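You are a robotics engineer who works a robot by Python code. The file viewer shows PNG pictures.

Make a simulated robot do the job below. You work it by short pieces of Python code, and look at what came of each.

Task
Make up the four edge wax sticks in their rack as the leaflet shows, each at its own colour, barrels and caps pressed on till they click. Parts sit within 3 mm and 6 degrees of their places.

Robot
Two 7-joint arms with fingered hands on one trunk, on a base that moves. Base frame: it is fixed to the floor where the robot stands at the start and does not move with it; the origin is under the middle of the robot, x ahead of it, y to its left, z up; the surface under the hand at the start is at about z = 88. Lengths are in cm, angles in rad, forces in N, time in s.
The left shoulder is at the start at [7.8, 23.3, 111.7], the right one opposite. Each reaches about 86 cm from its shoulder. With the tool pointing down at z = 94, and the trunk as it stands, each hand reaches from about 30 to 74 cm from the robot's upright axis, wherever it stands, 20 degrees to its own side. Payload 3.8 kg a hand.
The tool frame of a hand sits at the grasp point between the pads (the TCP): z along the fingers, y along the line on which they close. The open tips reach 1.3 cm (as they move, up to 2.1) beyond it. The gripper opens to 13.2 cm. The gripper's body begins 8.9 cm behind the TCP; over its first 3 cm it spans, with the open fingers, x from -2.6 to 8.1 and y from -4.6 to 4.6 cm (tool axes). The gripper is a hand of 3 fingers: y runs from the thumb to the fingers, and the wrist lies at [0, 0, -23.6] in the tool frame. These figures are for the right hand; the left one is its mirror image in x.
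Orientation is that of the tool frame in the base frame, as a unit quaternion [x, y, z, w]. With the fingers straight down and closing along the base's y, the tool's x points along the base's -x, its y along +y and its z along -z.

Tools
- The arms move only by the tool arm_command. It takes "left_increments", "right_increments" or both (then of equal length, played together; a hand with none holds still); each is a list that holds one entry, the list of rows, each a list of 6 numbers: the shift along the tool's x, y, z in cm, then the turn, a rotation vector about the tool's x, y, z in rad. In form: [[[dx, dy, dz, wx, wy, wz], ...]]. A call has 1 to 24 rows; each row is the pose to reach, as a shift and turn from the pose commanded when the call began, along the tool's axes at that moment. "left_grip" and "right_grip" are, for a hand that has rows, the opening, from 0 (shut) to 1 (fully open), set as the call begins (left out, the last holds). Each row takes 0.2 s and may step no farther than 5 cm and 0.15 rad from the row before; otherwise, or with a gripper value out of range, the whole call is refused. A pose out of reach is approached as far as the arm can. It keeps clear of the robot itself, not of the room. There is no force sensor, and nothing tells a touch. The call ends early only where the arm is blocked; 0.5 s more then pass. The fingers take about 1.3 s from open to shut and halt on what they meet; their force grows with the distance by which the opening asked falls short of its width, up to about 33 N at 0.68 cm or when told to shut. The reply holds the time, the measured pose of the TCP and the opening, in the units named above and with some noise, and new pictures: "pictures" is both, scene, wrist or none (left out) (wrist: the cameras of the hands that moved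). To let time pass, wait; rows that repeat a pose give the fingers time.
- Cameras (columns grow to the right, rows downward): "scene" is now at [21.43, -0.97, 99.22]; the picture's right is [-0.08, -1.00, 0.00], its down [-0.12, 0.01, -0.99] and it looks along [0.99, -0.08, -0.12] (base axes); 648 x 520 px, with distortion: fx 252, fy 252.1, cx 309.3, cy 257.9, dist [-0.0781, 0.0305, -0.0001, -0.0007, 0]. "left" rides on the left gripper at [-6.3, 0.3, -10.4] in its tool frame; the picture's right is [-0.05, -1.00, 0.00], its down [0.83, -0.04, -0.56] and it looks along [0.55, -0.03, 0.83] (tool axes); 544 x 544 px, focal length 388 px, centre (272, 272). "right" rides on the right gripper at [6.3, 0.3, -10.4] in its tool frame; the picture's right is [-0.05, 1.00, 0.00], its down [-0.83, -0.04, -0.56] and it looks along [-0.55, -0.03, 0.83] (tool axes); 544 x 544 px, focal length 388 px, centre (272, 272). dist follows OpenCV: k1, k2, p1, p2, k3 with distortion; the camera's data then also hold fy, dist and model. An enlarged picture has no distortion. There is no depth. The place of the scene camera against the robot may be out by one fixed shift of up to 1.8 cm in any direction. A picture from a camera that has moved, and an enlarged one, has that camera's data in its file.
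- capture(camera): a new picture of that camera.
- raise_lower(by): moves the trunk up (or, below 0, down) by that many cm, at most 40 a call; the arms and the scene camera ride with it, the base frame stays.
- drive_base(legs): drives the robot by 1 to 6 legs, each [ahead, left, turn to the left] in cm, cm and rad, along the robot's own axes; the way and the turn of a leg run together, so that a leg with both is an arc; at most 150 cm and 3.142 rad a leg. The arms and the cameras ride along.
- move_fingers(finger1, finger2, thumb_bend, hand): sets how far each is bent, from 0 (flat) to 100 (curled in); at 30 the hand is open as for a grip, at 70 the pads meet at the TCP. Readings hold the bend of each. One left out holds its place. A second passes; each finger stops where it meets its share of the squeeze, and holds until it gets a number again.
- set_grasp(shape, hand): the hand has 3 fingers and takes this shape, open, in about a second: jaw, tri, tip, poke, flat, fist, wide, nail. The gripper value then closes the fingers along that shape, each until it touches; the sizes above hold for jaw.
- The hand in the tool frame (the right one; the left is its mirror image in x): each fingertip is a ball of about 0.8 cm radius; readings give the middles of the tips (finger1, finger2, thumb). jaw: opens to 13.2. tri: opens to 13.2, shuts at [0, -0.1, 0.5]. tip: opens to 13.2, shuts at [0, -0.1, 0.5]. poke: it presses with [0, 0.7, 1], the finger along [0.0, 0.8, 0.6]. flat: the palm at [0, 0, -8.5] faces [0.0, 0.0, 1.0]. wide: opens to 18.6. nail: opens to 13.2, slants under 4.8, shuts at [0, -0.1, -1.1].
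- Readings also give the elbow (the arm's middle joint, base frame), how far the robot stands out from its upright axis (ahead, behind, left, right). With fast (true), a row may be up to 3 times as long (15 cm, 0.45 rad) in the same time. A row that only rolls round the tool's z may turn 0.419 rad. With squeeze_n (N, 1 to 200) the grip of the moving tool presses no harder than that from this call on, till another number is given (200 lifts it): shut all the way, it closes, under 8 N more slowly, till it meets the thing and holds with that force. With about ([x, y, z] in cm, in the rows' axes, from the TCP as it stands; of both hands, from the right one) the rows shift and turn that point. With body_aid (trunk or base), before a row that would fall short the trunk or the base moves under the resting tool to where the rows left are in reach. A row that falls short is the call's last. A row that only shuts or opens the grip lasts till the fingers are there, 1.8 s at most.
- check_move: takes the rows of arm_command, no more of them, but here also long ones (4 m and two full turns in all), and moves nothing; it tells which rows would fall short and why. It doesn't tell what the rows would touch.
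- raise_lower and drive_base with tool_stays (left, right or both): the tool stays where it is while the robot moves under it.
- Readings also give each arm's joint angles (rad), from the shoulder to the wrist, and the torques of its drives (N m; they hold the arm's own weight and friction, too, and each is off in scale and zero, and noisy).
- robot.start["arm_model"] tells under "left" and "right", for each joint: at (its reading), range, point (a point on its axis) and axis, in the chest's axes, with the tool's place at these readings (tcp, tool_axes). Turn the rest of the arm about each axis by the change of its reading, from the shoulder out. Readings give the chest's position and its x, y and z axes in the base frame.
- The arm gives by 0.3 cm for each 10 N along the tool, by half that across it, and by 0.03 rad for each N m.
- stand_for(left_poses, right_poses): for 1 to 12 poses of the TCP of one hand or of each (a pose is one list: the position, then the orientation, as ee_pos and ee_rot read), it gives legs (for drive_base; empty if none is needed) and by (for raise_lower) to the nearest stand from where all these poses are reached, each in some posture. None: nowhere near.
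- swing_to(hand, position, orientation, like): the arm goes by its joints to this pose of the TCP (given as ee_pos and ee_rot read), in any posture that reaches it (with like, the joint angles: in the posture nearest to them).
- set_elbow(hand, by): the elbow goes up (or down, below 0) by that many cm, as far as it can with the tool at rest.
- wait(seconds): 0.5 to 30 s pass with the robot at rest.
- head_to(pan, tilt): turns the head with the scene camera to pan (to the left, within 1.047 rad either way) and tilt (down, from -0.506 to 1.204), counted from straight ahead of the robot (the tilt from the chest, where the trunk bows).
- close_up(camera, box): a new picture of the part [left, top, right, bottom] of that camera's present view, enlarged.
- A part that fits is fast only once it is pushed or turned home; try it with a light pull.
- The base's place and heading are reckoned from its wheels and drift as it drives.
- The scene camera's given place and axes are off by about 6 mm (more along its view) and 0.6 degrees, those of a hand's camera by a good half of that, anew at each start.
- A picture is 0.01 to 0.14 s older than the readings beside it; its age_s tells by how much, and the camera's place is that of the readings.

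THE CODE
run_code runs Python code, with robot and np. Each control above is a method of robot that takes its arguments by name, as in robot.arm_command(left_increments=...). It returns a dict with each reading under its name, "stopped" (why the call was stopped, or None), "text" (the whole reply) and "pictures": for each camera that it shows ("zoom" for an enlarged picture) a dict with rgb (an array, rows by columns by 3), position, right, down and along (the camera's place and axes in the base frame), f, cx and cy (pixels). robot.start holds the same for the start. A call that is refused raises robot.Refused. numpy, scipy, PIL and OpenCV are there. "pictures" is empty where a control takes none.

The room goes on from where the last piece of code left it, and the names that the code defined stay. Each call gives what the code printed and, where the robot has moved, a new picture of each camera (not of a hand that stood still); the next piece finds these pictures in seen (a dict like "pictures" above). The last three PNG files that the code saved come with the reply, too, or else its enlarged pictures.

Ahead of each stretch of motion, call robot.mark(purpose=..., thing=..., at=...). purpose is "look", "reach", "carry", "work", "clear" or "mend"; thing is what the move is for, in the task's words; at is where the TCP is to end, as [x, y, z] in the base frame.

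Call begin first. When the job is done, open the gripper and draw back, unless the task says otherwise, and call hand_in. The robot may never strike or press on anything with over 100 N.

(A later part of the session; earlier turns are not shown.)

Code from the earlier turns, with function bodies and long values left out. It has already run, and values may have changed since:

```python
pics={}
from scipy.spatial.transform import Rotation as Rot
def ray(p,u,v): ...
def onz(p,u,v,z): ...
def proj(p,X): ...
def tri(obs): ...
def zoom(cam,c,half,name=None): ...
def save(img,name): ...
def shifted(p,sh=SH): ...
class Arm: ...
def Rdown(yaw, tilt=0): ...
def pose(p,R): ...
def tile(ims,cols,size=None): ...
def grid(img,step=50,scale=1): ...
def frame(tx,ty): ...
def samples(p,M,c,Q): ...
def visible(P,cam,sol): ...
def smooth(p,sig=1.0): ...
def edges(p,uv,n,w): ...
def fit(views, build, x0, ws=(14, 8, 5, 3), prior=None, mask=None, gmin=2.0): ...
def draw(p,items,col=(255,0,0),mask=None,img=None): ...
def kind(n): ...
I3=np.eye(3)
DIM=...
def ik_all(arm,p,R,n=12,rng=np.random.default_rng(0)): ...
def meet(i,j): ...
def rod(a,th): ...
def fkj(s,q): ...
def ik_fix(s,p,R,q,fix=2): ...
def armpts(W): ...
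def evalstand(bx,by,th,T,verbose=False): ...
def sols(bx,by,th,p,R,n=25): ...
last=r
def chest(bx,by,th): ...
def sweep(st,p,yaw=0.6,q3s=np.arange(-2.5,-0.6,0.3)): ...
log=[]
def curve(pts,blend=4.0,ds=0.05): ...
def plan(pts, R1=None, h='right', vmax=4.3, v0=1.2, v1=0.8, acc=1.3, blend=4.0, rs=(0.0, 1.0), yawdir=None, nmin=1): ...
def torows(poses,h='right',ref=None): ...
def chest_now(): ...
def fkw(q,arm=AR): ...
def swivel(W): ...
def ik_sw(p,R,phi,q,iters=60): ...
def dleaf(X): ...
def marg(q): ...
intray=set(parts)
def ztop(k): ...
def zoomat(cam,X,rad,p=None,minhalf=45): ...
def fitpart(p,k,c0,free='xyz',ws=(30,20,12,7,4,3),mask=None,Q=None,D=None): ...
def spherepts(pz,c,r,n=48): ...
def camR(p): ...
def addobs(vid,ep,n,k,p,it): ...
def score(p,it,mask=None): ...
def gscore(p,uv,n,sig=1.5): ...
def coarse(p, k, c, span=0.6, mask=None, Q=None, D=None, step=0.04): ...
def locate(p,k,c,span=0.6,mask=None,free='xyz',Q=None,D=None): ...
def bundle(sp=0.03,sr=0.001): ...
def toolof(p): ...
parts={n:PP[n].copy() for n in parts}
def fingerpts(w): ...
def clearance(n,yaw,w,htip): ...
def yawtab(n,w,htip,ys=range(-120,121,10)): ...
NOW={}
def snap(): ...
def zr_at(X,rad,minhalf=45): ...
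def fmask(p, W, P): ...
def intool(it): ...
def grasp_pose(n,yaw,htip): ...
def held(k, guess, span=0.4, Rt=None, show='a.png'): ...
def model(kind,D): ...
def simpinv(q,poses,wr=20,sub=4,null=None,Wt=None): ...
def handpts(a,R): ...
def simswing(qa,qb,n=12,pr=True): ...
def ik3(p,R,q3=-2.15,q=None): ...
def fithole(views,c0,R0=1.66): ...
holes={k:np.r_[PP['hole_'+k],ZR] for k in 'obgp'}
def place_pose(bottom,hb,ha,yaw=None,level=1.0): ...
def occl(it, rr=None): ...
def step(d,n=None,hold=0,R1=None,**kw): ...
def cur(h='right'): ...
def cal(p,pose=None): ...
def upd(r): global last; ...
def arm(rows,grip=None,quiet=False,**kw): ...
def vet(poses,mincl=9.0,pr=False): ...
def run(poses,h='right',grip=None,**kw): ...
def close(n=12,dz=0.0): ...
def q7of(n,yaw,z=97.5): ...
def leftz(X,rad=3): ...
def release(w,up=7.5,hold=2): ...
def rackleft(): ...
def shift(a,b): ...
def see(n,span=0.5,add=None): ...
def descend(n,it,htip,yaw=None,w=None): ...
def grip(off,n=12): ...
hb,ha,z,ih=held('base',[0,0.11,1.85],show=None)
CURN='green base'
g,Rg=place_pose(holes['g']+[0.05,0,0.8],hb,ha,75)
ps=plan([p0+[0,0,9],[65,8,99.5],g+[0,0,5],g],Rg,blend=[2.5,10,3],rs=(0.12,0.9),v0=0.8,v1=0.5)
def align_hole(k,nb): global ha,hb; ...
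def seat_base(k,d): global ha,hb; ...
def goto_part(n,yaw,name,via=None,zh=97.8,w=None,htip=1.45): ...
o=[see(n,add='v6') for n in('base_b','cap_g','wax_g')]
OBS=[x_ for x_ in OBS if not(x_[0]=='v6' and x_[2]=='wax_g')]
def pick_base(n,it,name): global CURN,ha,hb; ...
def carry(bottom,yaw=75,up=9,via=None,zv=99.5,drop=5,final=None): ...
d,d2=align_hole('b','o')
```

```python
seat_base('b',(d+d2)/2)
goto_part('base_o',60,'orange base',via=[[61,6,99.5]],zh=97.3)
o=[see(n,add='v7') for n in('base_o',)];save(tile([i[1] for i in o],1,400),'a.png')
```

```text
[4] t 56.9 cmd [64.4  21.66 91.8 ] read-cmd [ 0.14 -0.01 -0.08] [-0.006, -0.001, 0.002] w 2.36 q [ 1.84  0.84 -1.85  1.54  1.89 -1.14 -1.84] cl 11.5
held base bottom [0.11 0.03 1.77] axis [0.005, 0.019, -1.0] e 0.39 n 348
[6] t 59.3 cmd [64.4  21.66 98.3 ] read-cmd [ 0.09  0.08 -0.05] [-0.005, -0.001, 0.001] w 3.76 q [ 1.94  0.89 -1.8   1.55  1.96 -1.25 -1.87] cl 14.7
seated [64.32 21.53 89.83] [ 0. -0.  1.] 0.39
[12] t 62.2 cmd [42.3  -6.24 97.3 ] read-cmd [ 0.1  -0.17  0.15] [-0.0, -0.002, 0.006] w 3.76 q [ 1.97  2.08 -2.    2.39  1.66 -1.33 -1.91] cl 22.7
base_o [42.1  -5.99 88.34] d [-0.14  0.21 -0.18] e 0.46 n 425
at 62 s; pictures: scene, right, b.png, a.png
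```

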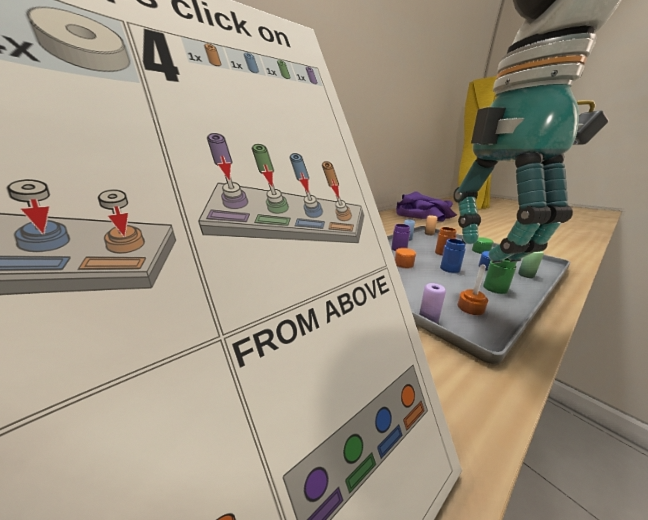

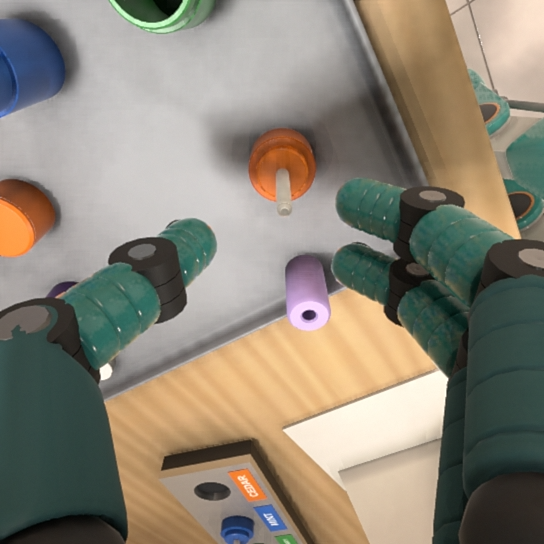

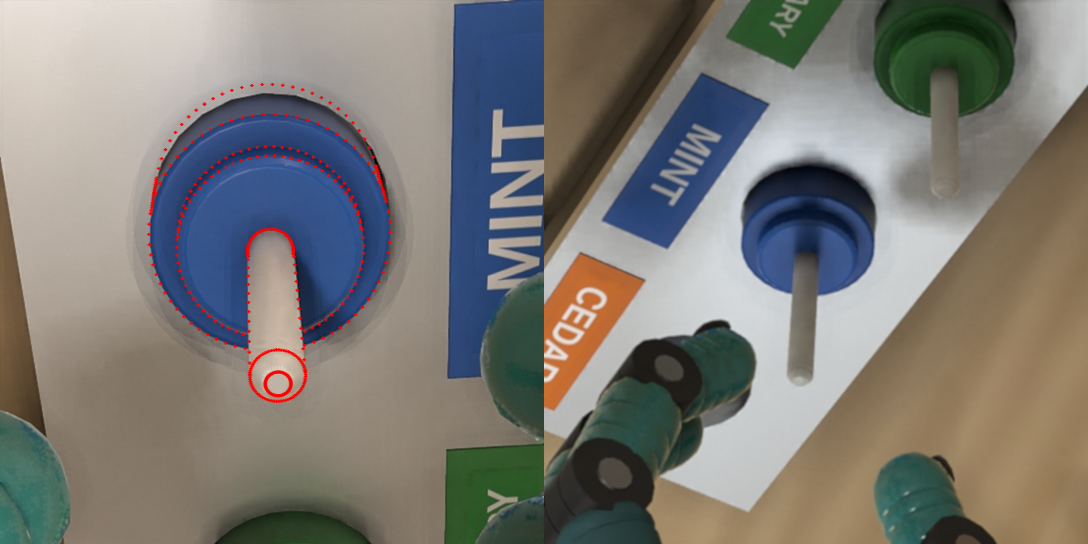

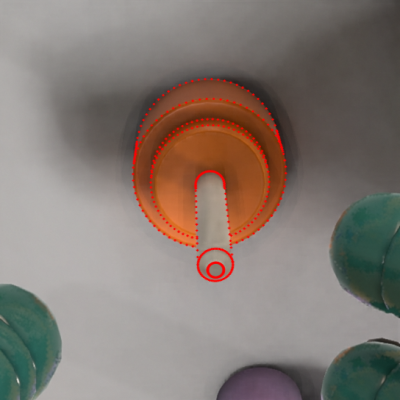

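```python
pick_base('base_o',o[0][0],'orange base')
carry(holes['o']+[0,0,0.8],up=8,via=[[59,3,98]],drop=4)
holes['o'][2]=90.38
d,d2=align_hole('o','x')
zb=zr_at(holes['b']+[0,0,2],3);hi=(model('base',DIM['base']),cur()[0]+cur()[1]@hb,I3)
ib,e,m=locate(zb,'base',holes['b']-[0,0,0.62],0.3,occl(hi));print('blue base',ib[1],e,m,'-> orange',ib[1]+holes['o']-holes['b'])
```

```text
[6] t 63.6 cmd [42.17 -6.03 90.24] read-cmd [ 0.2  -0.11  0.1 ] [-0.001, -0.001, 0.007] w 3.76 q [ 1.8   1.96 -2.11  2.37  1.48 -1.08 -1.82] cl 21.1
in tool [0.1  0.08 1.82] e 0.42 n 434
trim [ 0.    0.   -0.08]
closed t 65.2 w 2.4 [[1.27, 2.06, 0.57], [-1.23, 1.83, 0.5], [-0.01, -2.08, 0.44]]
held base bottom [0.13 0.05 1.89] axis [0.01, 0.005, -1.0] e 0.44 n 371
[13] t 68.2 cmd [62.87 15.52 93.14] read-cmd [0.01 0.04 0.08] [-0.004, 0.001, 0.004] w 2.3 q [ 1.84  1.02 -1.86  1.69  1.85 -1.15 -1.88] cl 11.8
held base bottom [0.17 0.06 1.84] axis [0.015, 0.009, -1.0] e 0.48 n 364
hole [62.84 15.41 90.38] 0.49 30
base [62.75 15.36 91.3 ] [-0.01 -0.    1.  ] delta [ 0.09  0.04 -0.92]
blue base [64.45 21.59 89.75] 0.6584624924580618 364 -> orange [62.88 15.39 89.68]
at 68 s; pictures: scene, right, b.png, a.png
```

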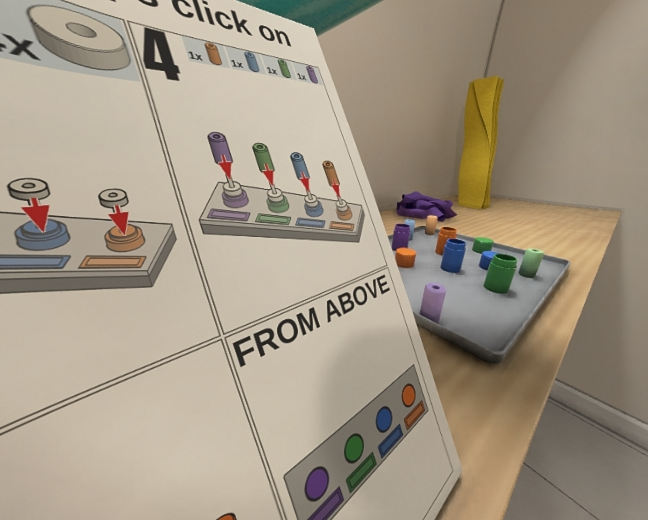

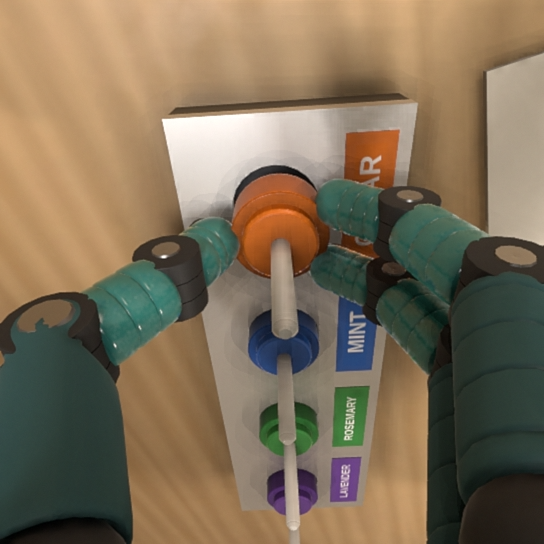

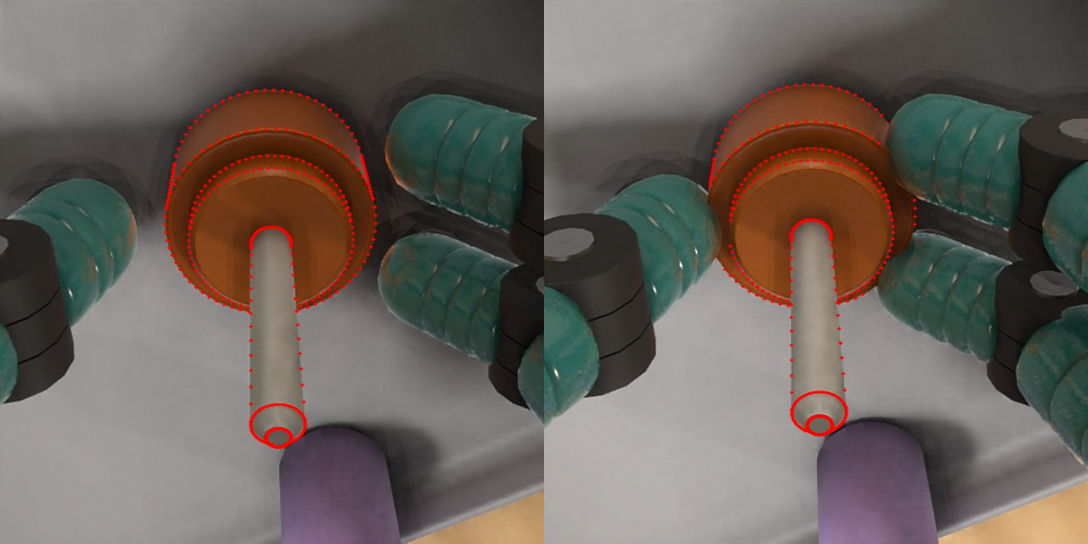

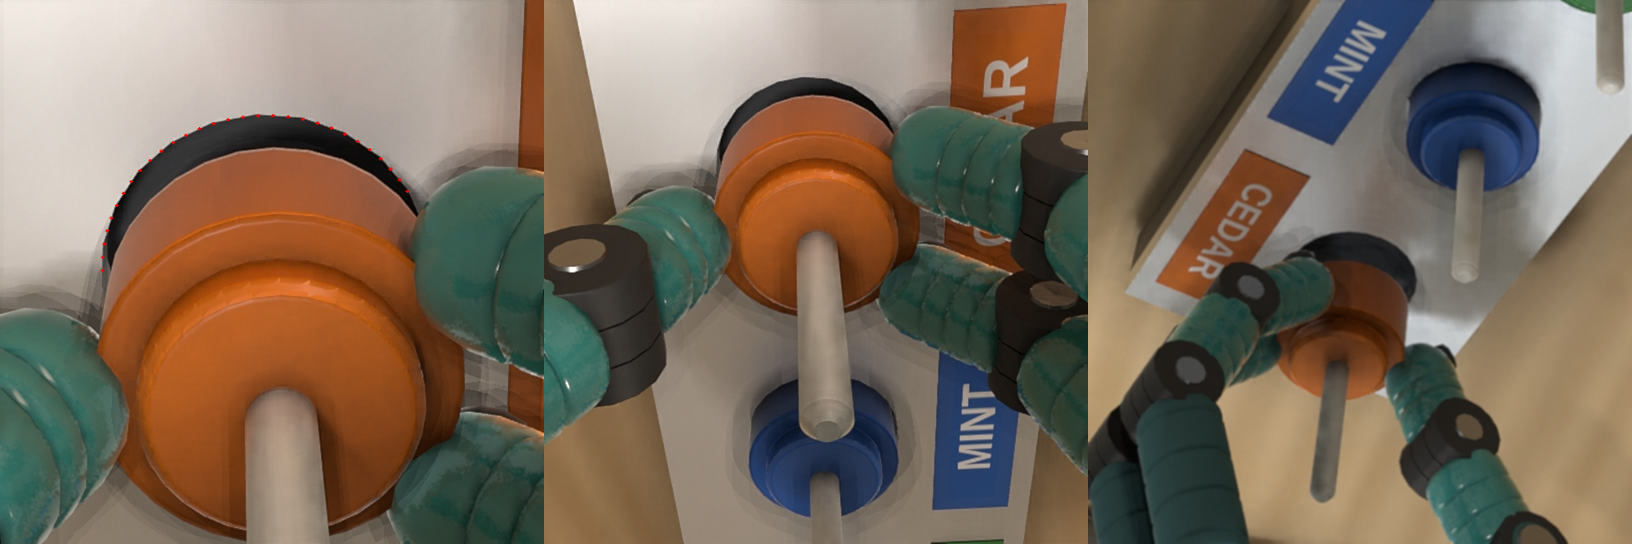

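```python
seat_base('o',np.array([0.10,0.05,-0.95]))
holes['o'][2]=90.45
xb,PP,rs,PV=bundle(0.12,0.003)
print({k:np.round(v,2).tolist() for k,v in PP.items()})
for n in('wash1','wash2','wash3','wash4'):
    print(n,' '.join(f'{y}:{clearance(n,np.radians(y),3.0,0.85)[0]:.1f}' for y in range(-60,131,10)),q7of(n,60)[6].round(2))
L=robot.capture(camera='left')['pictures']['left'];save(zoomat('left',np.array([65,24.7,92]),11,L)['rgb'],'a.png')
```

```text
[4] t 69.3 cmd [62.97 15.57 91.84] read-cmd [-0.08 -0.14 -0.03] [-0.003, 0.001, 0.004] w 2.3 q [ 1.82  1.01 -1.87  1.68  1.83 -1.12 -1.87] cl 11.6
held base bottom [0.17 0.07 1.83] axis [0.017, 0.009, -1.0] e 0.46 n 344
[6] t 71.8 cmd [62.97 15.57 98.34] read-cmd [ 0.1   0.03 -0.06] [-0.004, 0.0, 0.004] w 3.63 q [ 1.92  1.06 -1.82  1.68  1.92 -1.24 -1.9 ] cl 14.4
seated [62.71 15.34 89.8 ] [ 0. -0.  1.] 0.49
dt(tool) [-0.05 -0.14 -0.31] [0.04 0.05 0.1 ] rot [-0.0043, 0.0034, -0.0005] odo [0.17 0.2 ] 0.0052 ztray [88.48 90.44] [0.12 0.22] scale [0.002, 0.0009, -0.0034, -0.0064, -0.003, -0.0134] cost 26.4 43
{'bar_b': [49.29, -15.95], 'bar_g': [41.83, -14.5], 'bar_o': [53.42, -22.29], 'bar_p': [60.32, -17.28], 'base_b': [42.73, -30.16], 'base_g': [58.59, -25.23], 'base_o': [42.17, -6.1], 'base_p': [47.74, -11.09], 'cap_b': [45.04, -21.94], 'cap_g': [49.03, -29.57], 'cap_o': [55.48, -11.47], 'cap_p': [58.07, -5.32], 'hole_b': [64.33, 21.61], 'hole_g': [65.92, 27.81], 'hole_o': [62.74, 15.42], 'hole_p': [67.5, 34.0], 'wash1': [53.25, -4.55], 'wash2': [54.52, -27.6], 'wash3': [60.04, -11.27], 'wash4': [60.81, -0.81], 'wax_b': [62.91, -24.18], 'wax_g': [40.05, -23.44], 'wax_o': [61.69, -32.07], 'wax_p': [44.6, 0.35]}
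wash1 -60:-0.8 -50:-0.1 -40:0.5 -30:0.9 -20:1.2 -10:1.2 0:1.3 10:1.0 20:0.9 30:1.1 40:0.6 50:-0.0 60:-0.6 70:-0.9 80:-0.9 90:-0.9 100:-0.7 110:-0.2 120:0.4 130:1.0 -1.93
wash2 -60:-0.2 -50:0.2 -40:0.6 -30:-0.2 -20:-1.0 -10:-1.1 0:-1.1 10:-1.1 20:-1.1 30:-1.1 40:-1.1 50:-0.5 60:0.3 70:-0.1 80:-0.6 90:-0.9 100:-0.8 110:-0.4 120:-0.8 130:-0.9 -2.72
wash3 -60:-0.5 -50:0.1 -40:0.5 -30:0.6 -20:-0.3 -10:-1.0 0:-1.0 10:-1.0 20:-0.7 30:-0.4 40:-0.4 50:-0.7 60:-0.9 70:-0.9 80:-0.9 90:-0.9 100:-0.9 110:-0.9 120:-0.9 130:-0.9 -2.25
wash4 -60:-0.7 -50:-0.8 -40:-0.8 -30:-0.8 -20:-0.8 -10:-0.8 0:-0.7 10:-0.8 20:-0.8 30:-0.8 40:-0.8 50:-0.8 60:-0.7 70:-0.5 80:-0.2 90:0.2 100:0.2 110:-0.5 120:-0.9 130:-0.9 -1.96
at 72 s; pictures: scene, right, b.png, a.png
```

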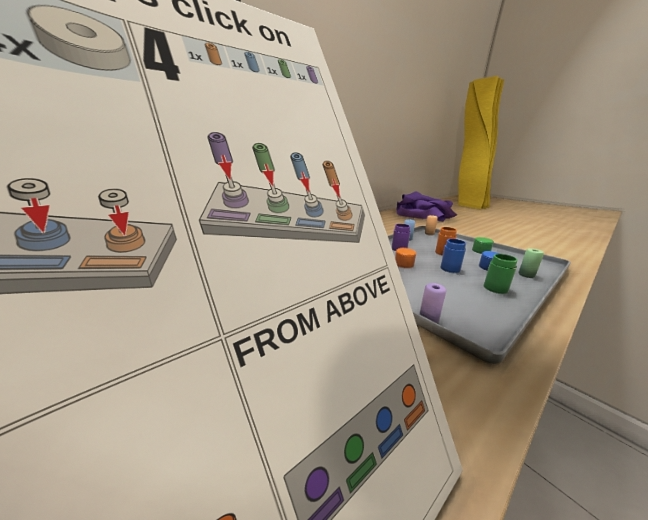

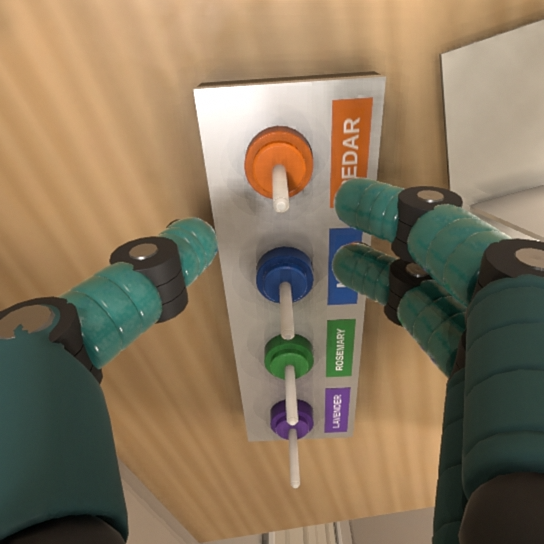

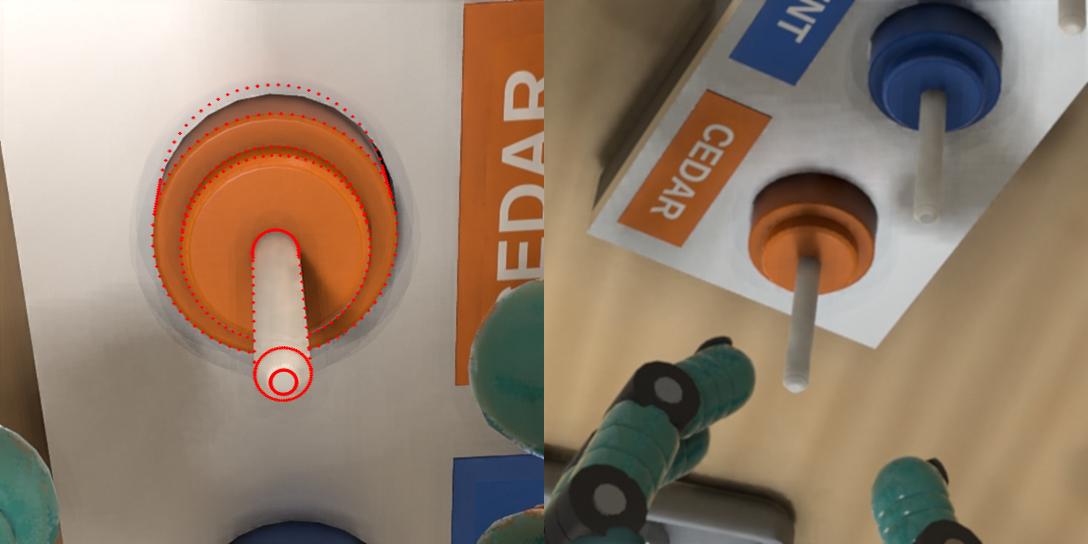

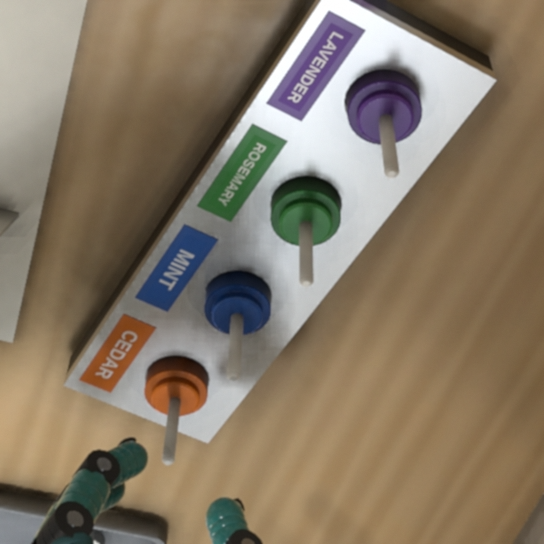

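```python
CAL=dict(dt=xb[:3].copy(),dR=Rot.from_rotvec(xb[3:6]).as_matrix());ZT=88.45
for n in parts:parts[n]=PP[n].copy()
goto_part('wash1',25,'washer',via=[],zh=95.5,w=3.1,htip=0.88) if False else None
g,R=grasp_pose('wash1',25,0.88);robot.mark(purpose='reach',thing='washer',at=[float(v) for v in g])
run(plan([[59.5,7,98.6],g+[0,0,6.5],g+[0,0,4.5]],R,blend=[6,2],rs=(0.1,0.9),v0=1.6,v1=0.8),grip=3.1/13.2)
o=[see(n,add='v8') for n in('wash1','cap_p','cap_o','wash4')];save(tile([i[1] for i in o],4,400),'a.png');pics['r8']=NOW['r'];zw8=zr_at(o[0][0][1]+[0,0,0.45],1.8)
save(zoom('scene',(425,262),54)['rgb'],'b.png')
```

```text
[9] t 74.1 cmd [53.3  -4.67 94.28] read-cmd [0.14 0.11 0.09] [-0.003, 0.0, 0.002] w 3.28 q [ 1.87  1.69 -1.99  2.04  1.74 -1.15 -1.3 ] cl 19.3
wash1 [53.17 -4.7  88.49] d [-0.08 -0.15  0.04] e 0.43 n 206
cap_p [58.05 -5.45 88.35] d [-0.01 -0.14 -0.1 ] e 0.68 n 121
cap_o [ 55.47 -11.61  88.33] d [-0.01 -0.15 -0.12] e 0.66 n 206
wash4 [60.7  -0.96 88.49] d [-0.11 -0.16  0.04] e 0.64 n 203
at 74 s; pictures: scene, right, a.png, b.png
```

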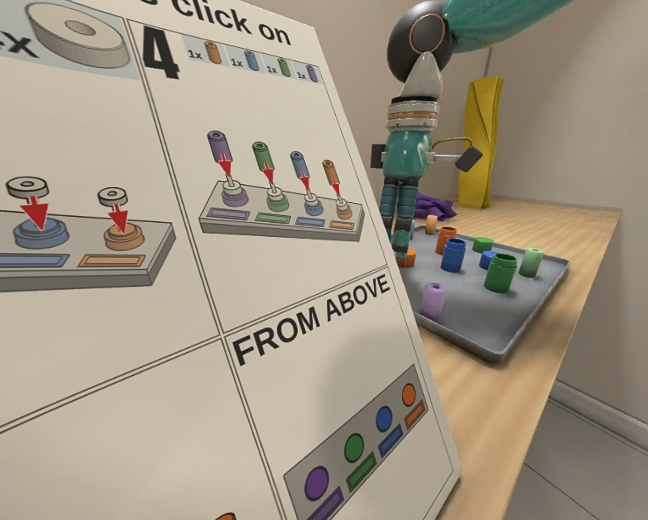

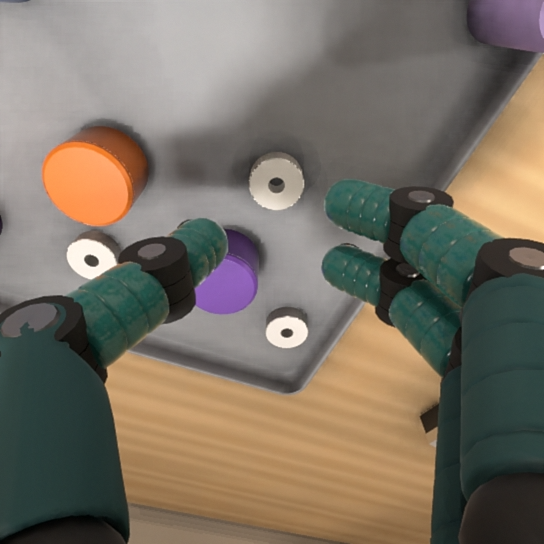

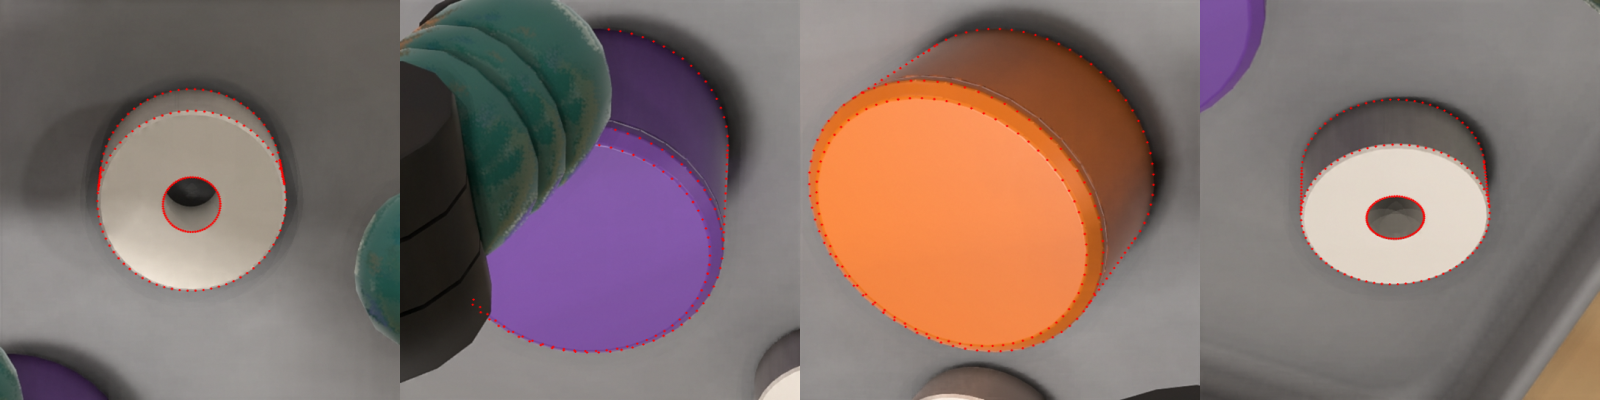

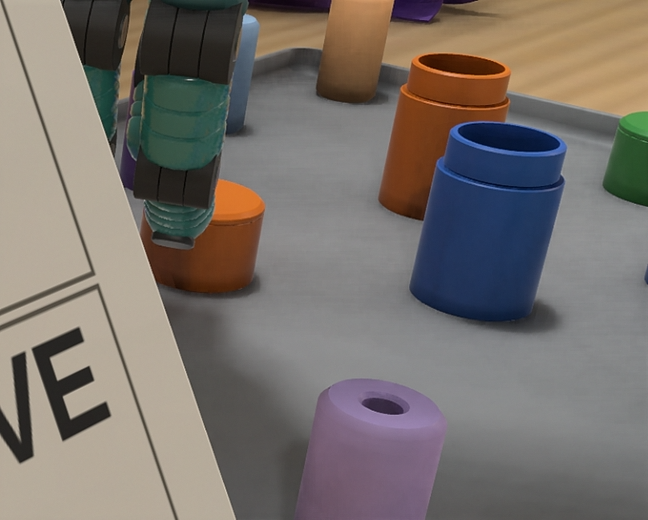

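```python
def refine(z,k,c,prior,D=None):
    D=DIM[k] if D is None else D
    bb=lambda x:(model(k,np.r_[D[0],x[3:]]),x[:3],I3)
    x_,e,m=fit([z],bb,np.r_[c,D[1:]],ws=(10,7,5,3),prior=[.3,.3,.3]+prior,mask=fmask if z.get('cal') else None);print(k,np.round(x_,3).tolist(),round(e,2),m);return x_
refine(zr_at(o[3][0][1]+[0,0,0.45],1.6),'wash',o[3][0][1],[.1,.05]);refine(zw8,'wash',o[0][0][1],[.1,.05])
refine(zr_at(o[2][0][1]+[0,0,1.2],2.3),'cap',o[2][0][1],[.2,.05])
it=o[0][0]
off,im,e=descend('wash1',it,0.93)
print(off,last['right_fingertips'],last['right_joint torques'])
save(tile([im,leftz(it[1]+[0,0,1],2)['rgb']],2),'a.png');save(zoom('scene',(412,272),54)['rgb'],'b.png')
```

```text
wash [60.684, -0.969, 88.524, 0.863, 0.353] 0.6 204
wash [53.163, -4.7, 88.527, 0.855, 0.354] 0.32 205
cap [55.454, -11.608, 88.362, 2.494, 1.527] 0.39 205
[5] t 75.3 cmd [53.22 -4.82 89.87] read-cmd [ 0.11 -0.03  0.12] [-0.002, 0.001, 0.003] w 3.28 q [ 1.79  1.62 -2.06  2.01  1.68 -1.02 -1.28] cl 19.2
in tool [-0.01  0.22  1.33] e 0.46 n 200
[-0.01  0.09 -0.05] [[1.17, 2.44, 0.51], [-1.21, 2.3, 0.49], [0.05, -2.45, 0.44]] [8.75, 1.67, 6.01, 0.25, -0.12, 0.15, 0.12]
at 75 s; pictures: scene, right, a.png, b.png
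```

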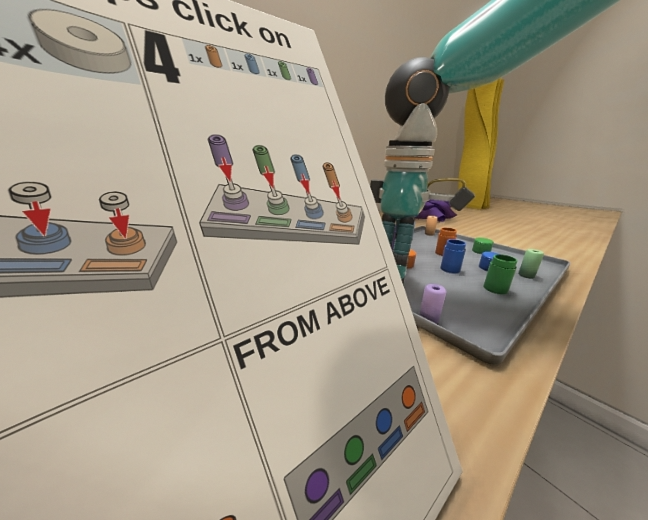

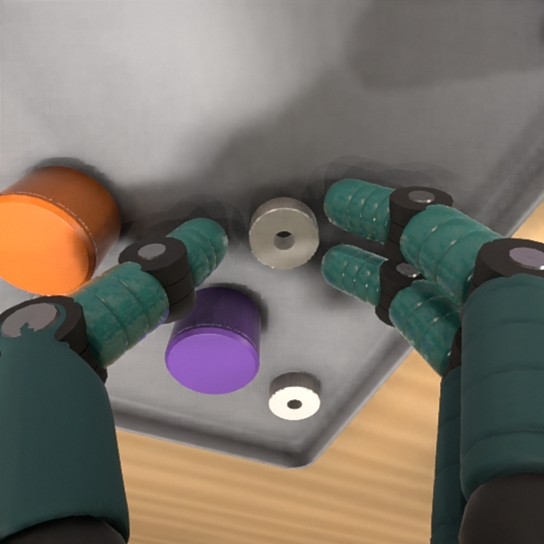

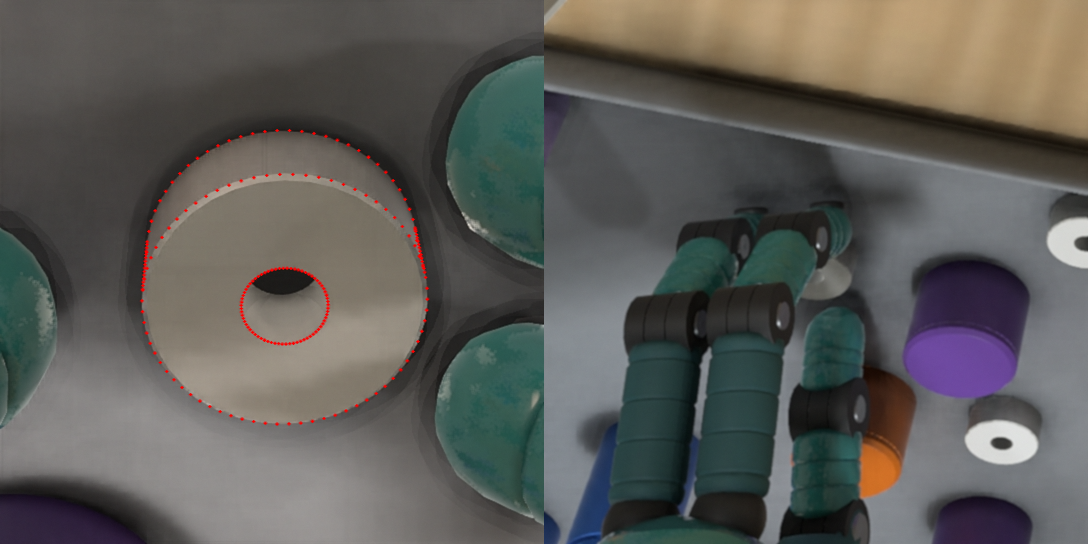

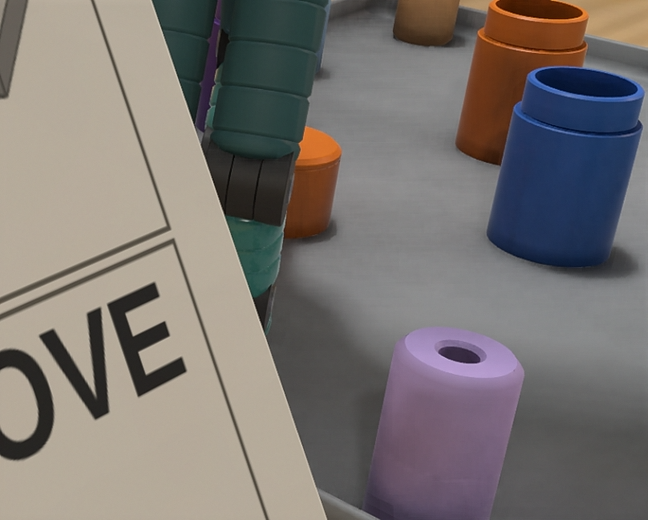

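```python
DIM['wash']=[1.15,0.86,0.353];DIM['cap']=[1.69,2.5,1.53]
print(log[-2]['right_joint torques'])
arm([[0,0.06,0.06,0,0,0]]*2)
z=zr_at(it[1]+[0,0,0.4],2);i2,e,m=locate(z,'wash',it[1],0.3,fmask);print(intool(i2)[0],last['right_joint torques'])
close(8)
hb,ha,z,ih=held('wash',[0,0.13,1.25],show=None);save(tile([draw(z,[ih],mask=fmask),leftz(it[1]+[0,0,1],2)['rgb']],2),'a.png');print(last['right_joint torques'])
```

```text
[8.02, 0.04, 5.94, -0.47, -0.05, 0.09, 0.09]
[2] t 75.8 cmd [53.2  -4.76 89.81] read-cmd [ 0.14 -0.08  0.18] [-0.001, -0.0, 0.003] w 3.28 q [ 1.79  1.62 -2.06  2.01  1.68 -1.02 -1.28] cl 19.2
[-0.    0.22  1.31] [8.71, 1.1, 5.83, 0.13, -0.01, 0.03, 0.13]
closed t 77.1 w 1.66 [[1.17, 1.51, 0.54], [-1.21, 1.63, 0.46], [0.07, -1.59, 0.33]]
held wash bottom [0.08 0.13 1.3 ] axis [-0.004, -0.007, -1.0] e 0.32 n 118
[8.14, 0.82, 5.79, 0.12, -0.01, 0.18, 0.19]
at 77 s; pictures: scene, right, a.png
```

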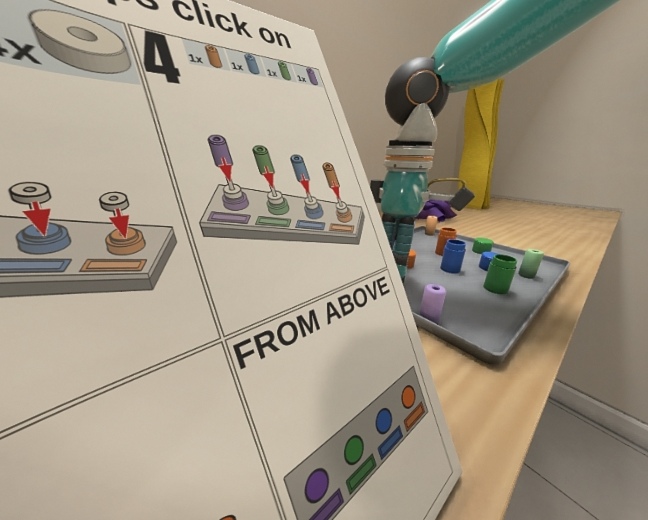

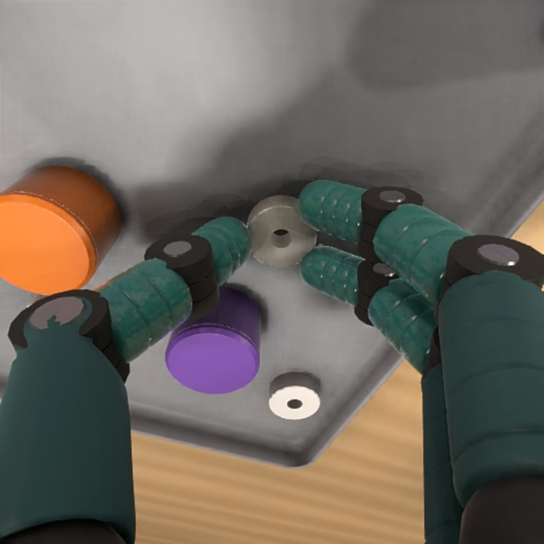

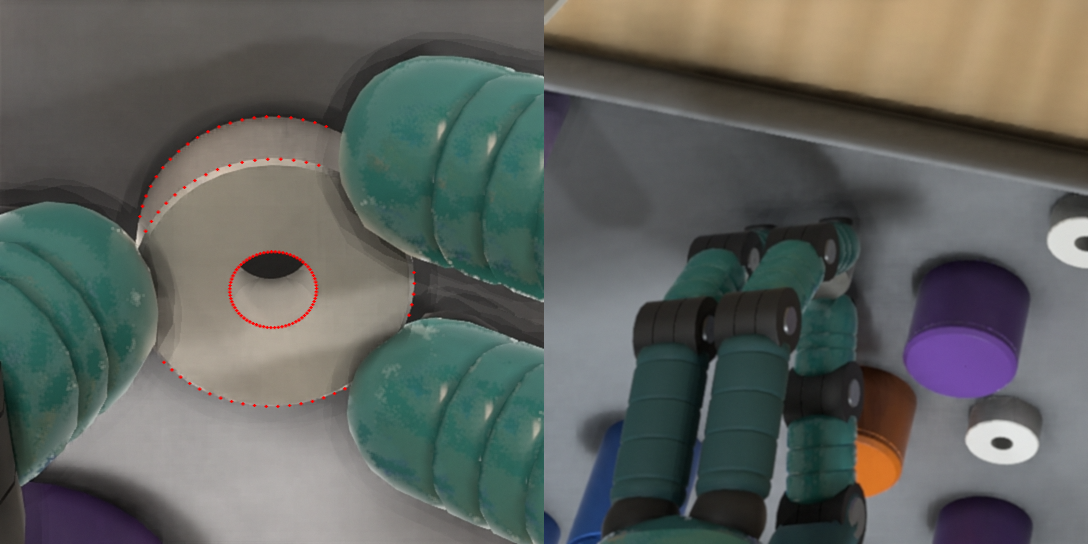

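```python
CURN='washer';intray.discard('wash1')
SEAT={k:np.r_[holes[k][:2],89.8] for k in 'obgp'}
robot.mark(purpose='carry',thing='washer',at=[float(v) for v in SEAT['p']+[0,0,3.6]])
p0=cur()[0];run(plan([p0+[0,0,4]],vmax=1.4,v0=0.5,v1=1.0,acc=0.3))
hb,ha,z,ih=held('wash',hb,show=None);print(last['right_fingertips'])
save(tile([draw(z,[ih],mask=fmask),leftz(ih[1]+[0,0,1],2)['rgb']],2),'a.png')
```

```text
[5] t 78.6 cmd [53.2  -4.76 93.81] read-cmd [0.14 0.1  0.11] [-0.002, -0.0, 0.004] w 0.02 q [ 1.85  1.68 -2.01  2.04  1.73 -1.13 -1.3 ] cl 19.2
held wash bottom [ 0.59 -0.44 -0.71] axis [0.423, 0.777, -0.466] e 0.67 n 73
[[1.2, 0.53, 0.53], [-1.18, 0.47, 0.55], [-0.02, -0.56, 0.43]]
at 79 s; pictures: scene, right, a.png
```

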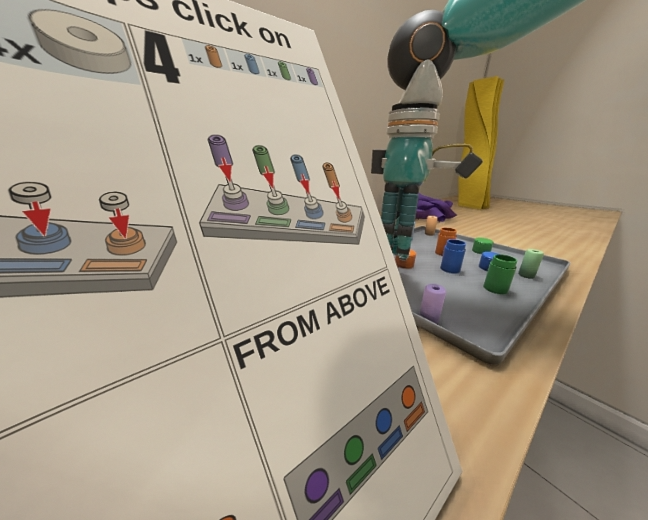

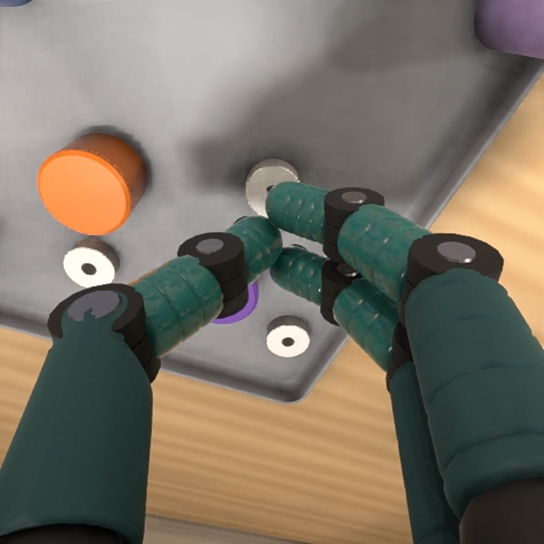

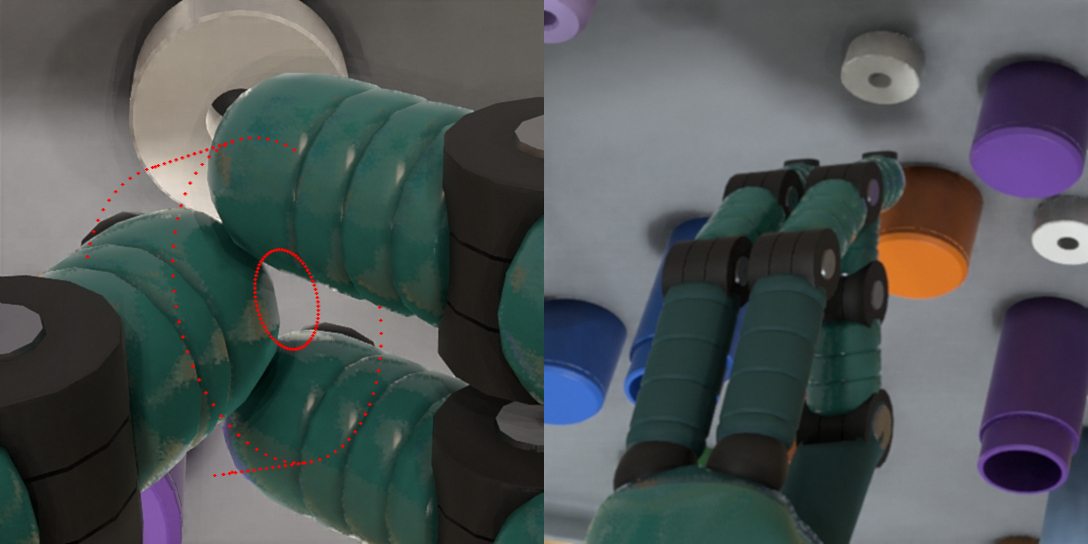

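```python
intray.add('wash1')
robot.mark(purpose='mend',thing='washer',at=[53.2,-4.8,89.0])
r=upd(robot.set_grasp(shape='nail',hand='right'));print(r['right_fingertips'],r['right_grip_width'],r['right_bend'])
r=arm([[0,0,0,0,0,0]],3.3/13.2);print(r['right_fingertips'],r['right_grip_width'],r['right_bend'])
p,R=cur();save(tile([zr_at(p+[0,0,-0.5],3.5)['rgb'],leftz(p+[0,0,1],4)['rgb']],2),'a.png');save(zoom('scene',(412,240),54)['rgb'],'b.png')
```

```text
[[1.2, 6.81, 0.85], [-1.16, 6.81, 0.84], [0.06, -7.11, 0.6]] 13.22 [34.0, 33.0, 31.0]
[1] t 81.9 cmd [53.2  -4.76 93.81] read-cmd [0.15 0.1  0.09] [-0.002, -0.0, 0.003] w 3.41 q [ 1.85  1.68 -2.01  2.04  1.73 -1.13 -1.3 ] cl 19.2
[[1.17, 2.39, -1.12], [-1.21, 2.53, -0.99], [0.01, -2.55, -1.16]] 3.41 [65.0, 64.0, 49.0]
at 82 s; pictures: scene, right, a.png, b.png
```

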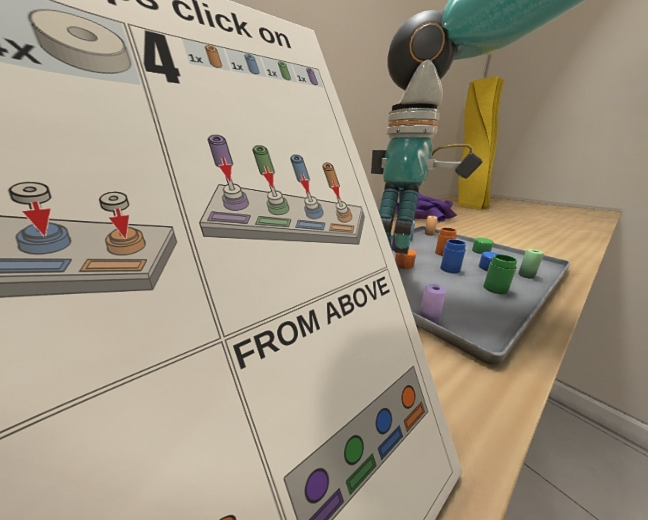

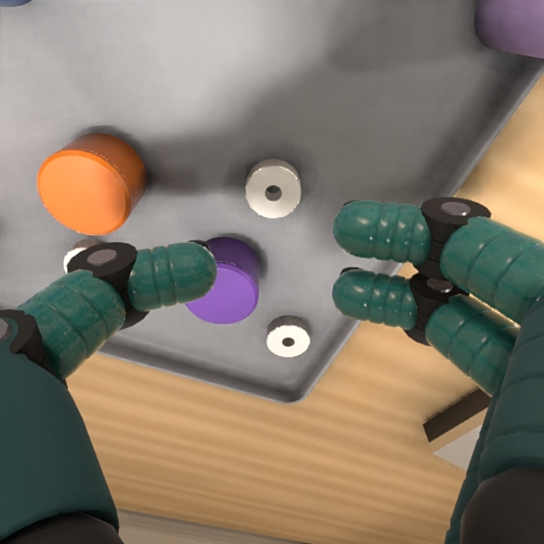

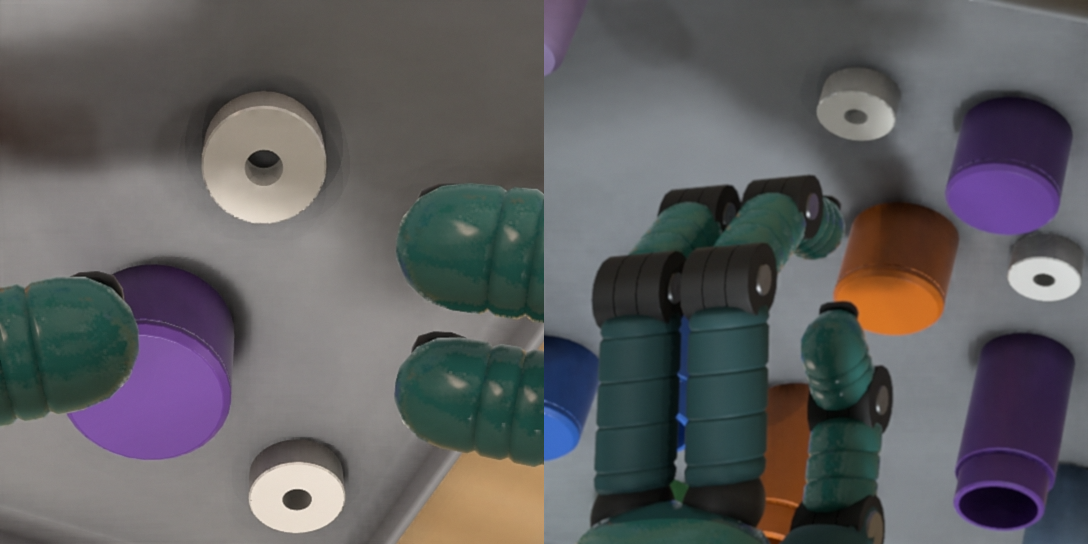

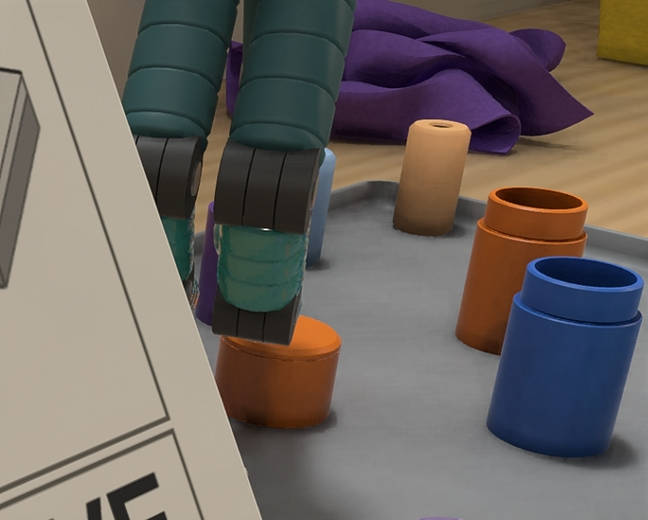

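```python
def onplane_x(pz,u,v,xp):
    p,R=cur();o,d=ray(pz,u,v);o=R.T@(o-p);d=R.T@d;return o+d*(xp-o[0])/d[0]
c=NOW['r']
print('thumb DIP',onplane_x(c,105,259,0.85),'f1 DIP',onplane_x(c,456,209,2.05),'f2 DIP',onplane_x(c,440,285,-0.35),'thumb PIP',onplane_x(c,-10,332,0.95))
print('jaw ref',onplane_x(pics['r8'],151,251,0.85) , onplane_x(pics['r8'],422,197,2.05),onplane_x(pics['r8'],527,256,2.15),onplane_x(pics['r8'],29,321,0.95))
# tray rim near the corner, from two views of the right camera
pics['r9']=c;zc=zr_at(np.array([63,0,89]),5);save(grid(zc['rgb'],50,2),'a.png')
zc2=leftz([62,-0.5,89],5);save(grid(zc2['rgb'],50,2),'b.png')
```

```text
thumb DIP [ 0.85 -4.7  -1.66] f1 DIP [ 2.05  4.37 -2.03] f2 DIP [-0.35  4.51 -1.87] thumb PIP [ 0.95 -6.07 -4.59]
jaw ref [ 0.85 -3.39 -2.04] [ 2.05  3.73 -2.01] [ 2.15  4.65 -5.06] [ 0.95 -5.22 -4.91]
at 82 s; pictures: a.png, b.png
```

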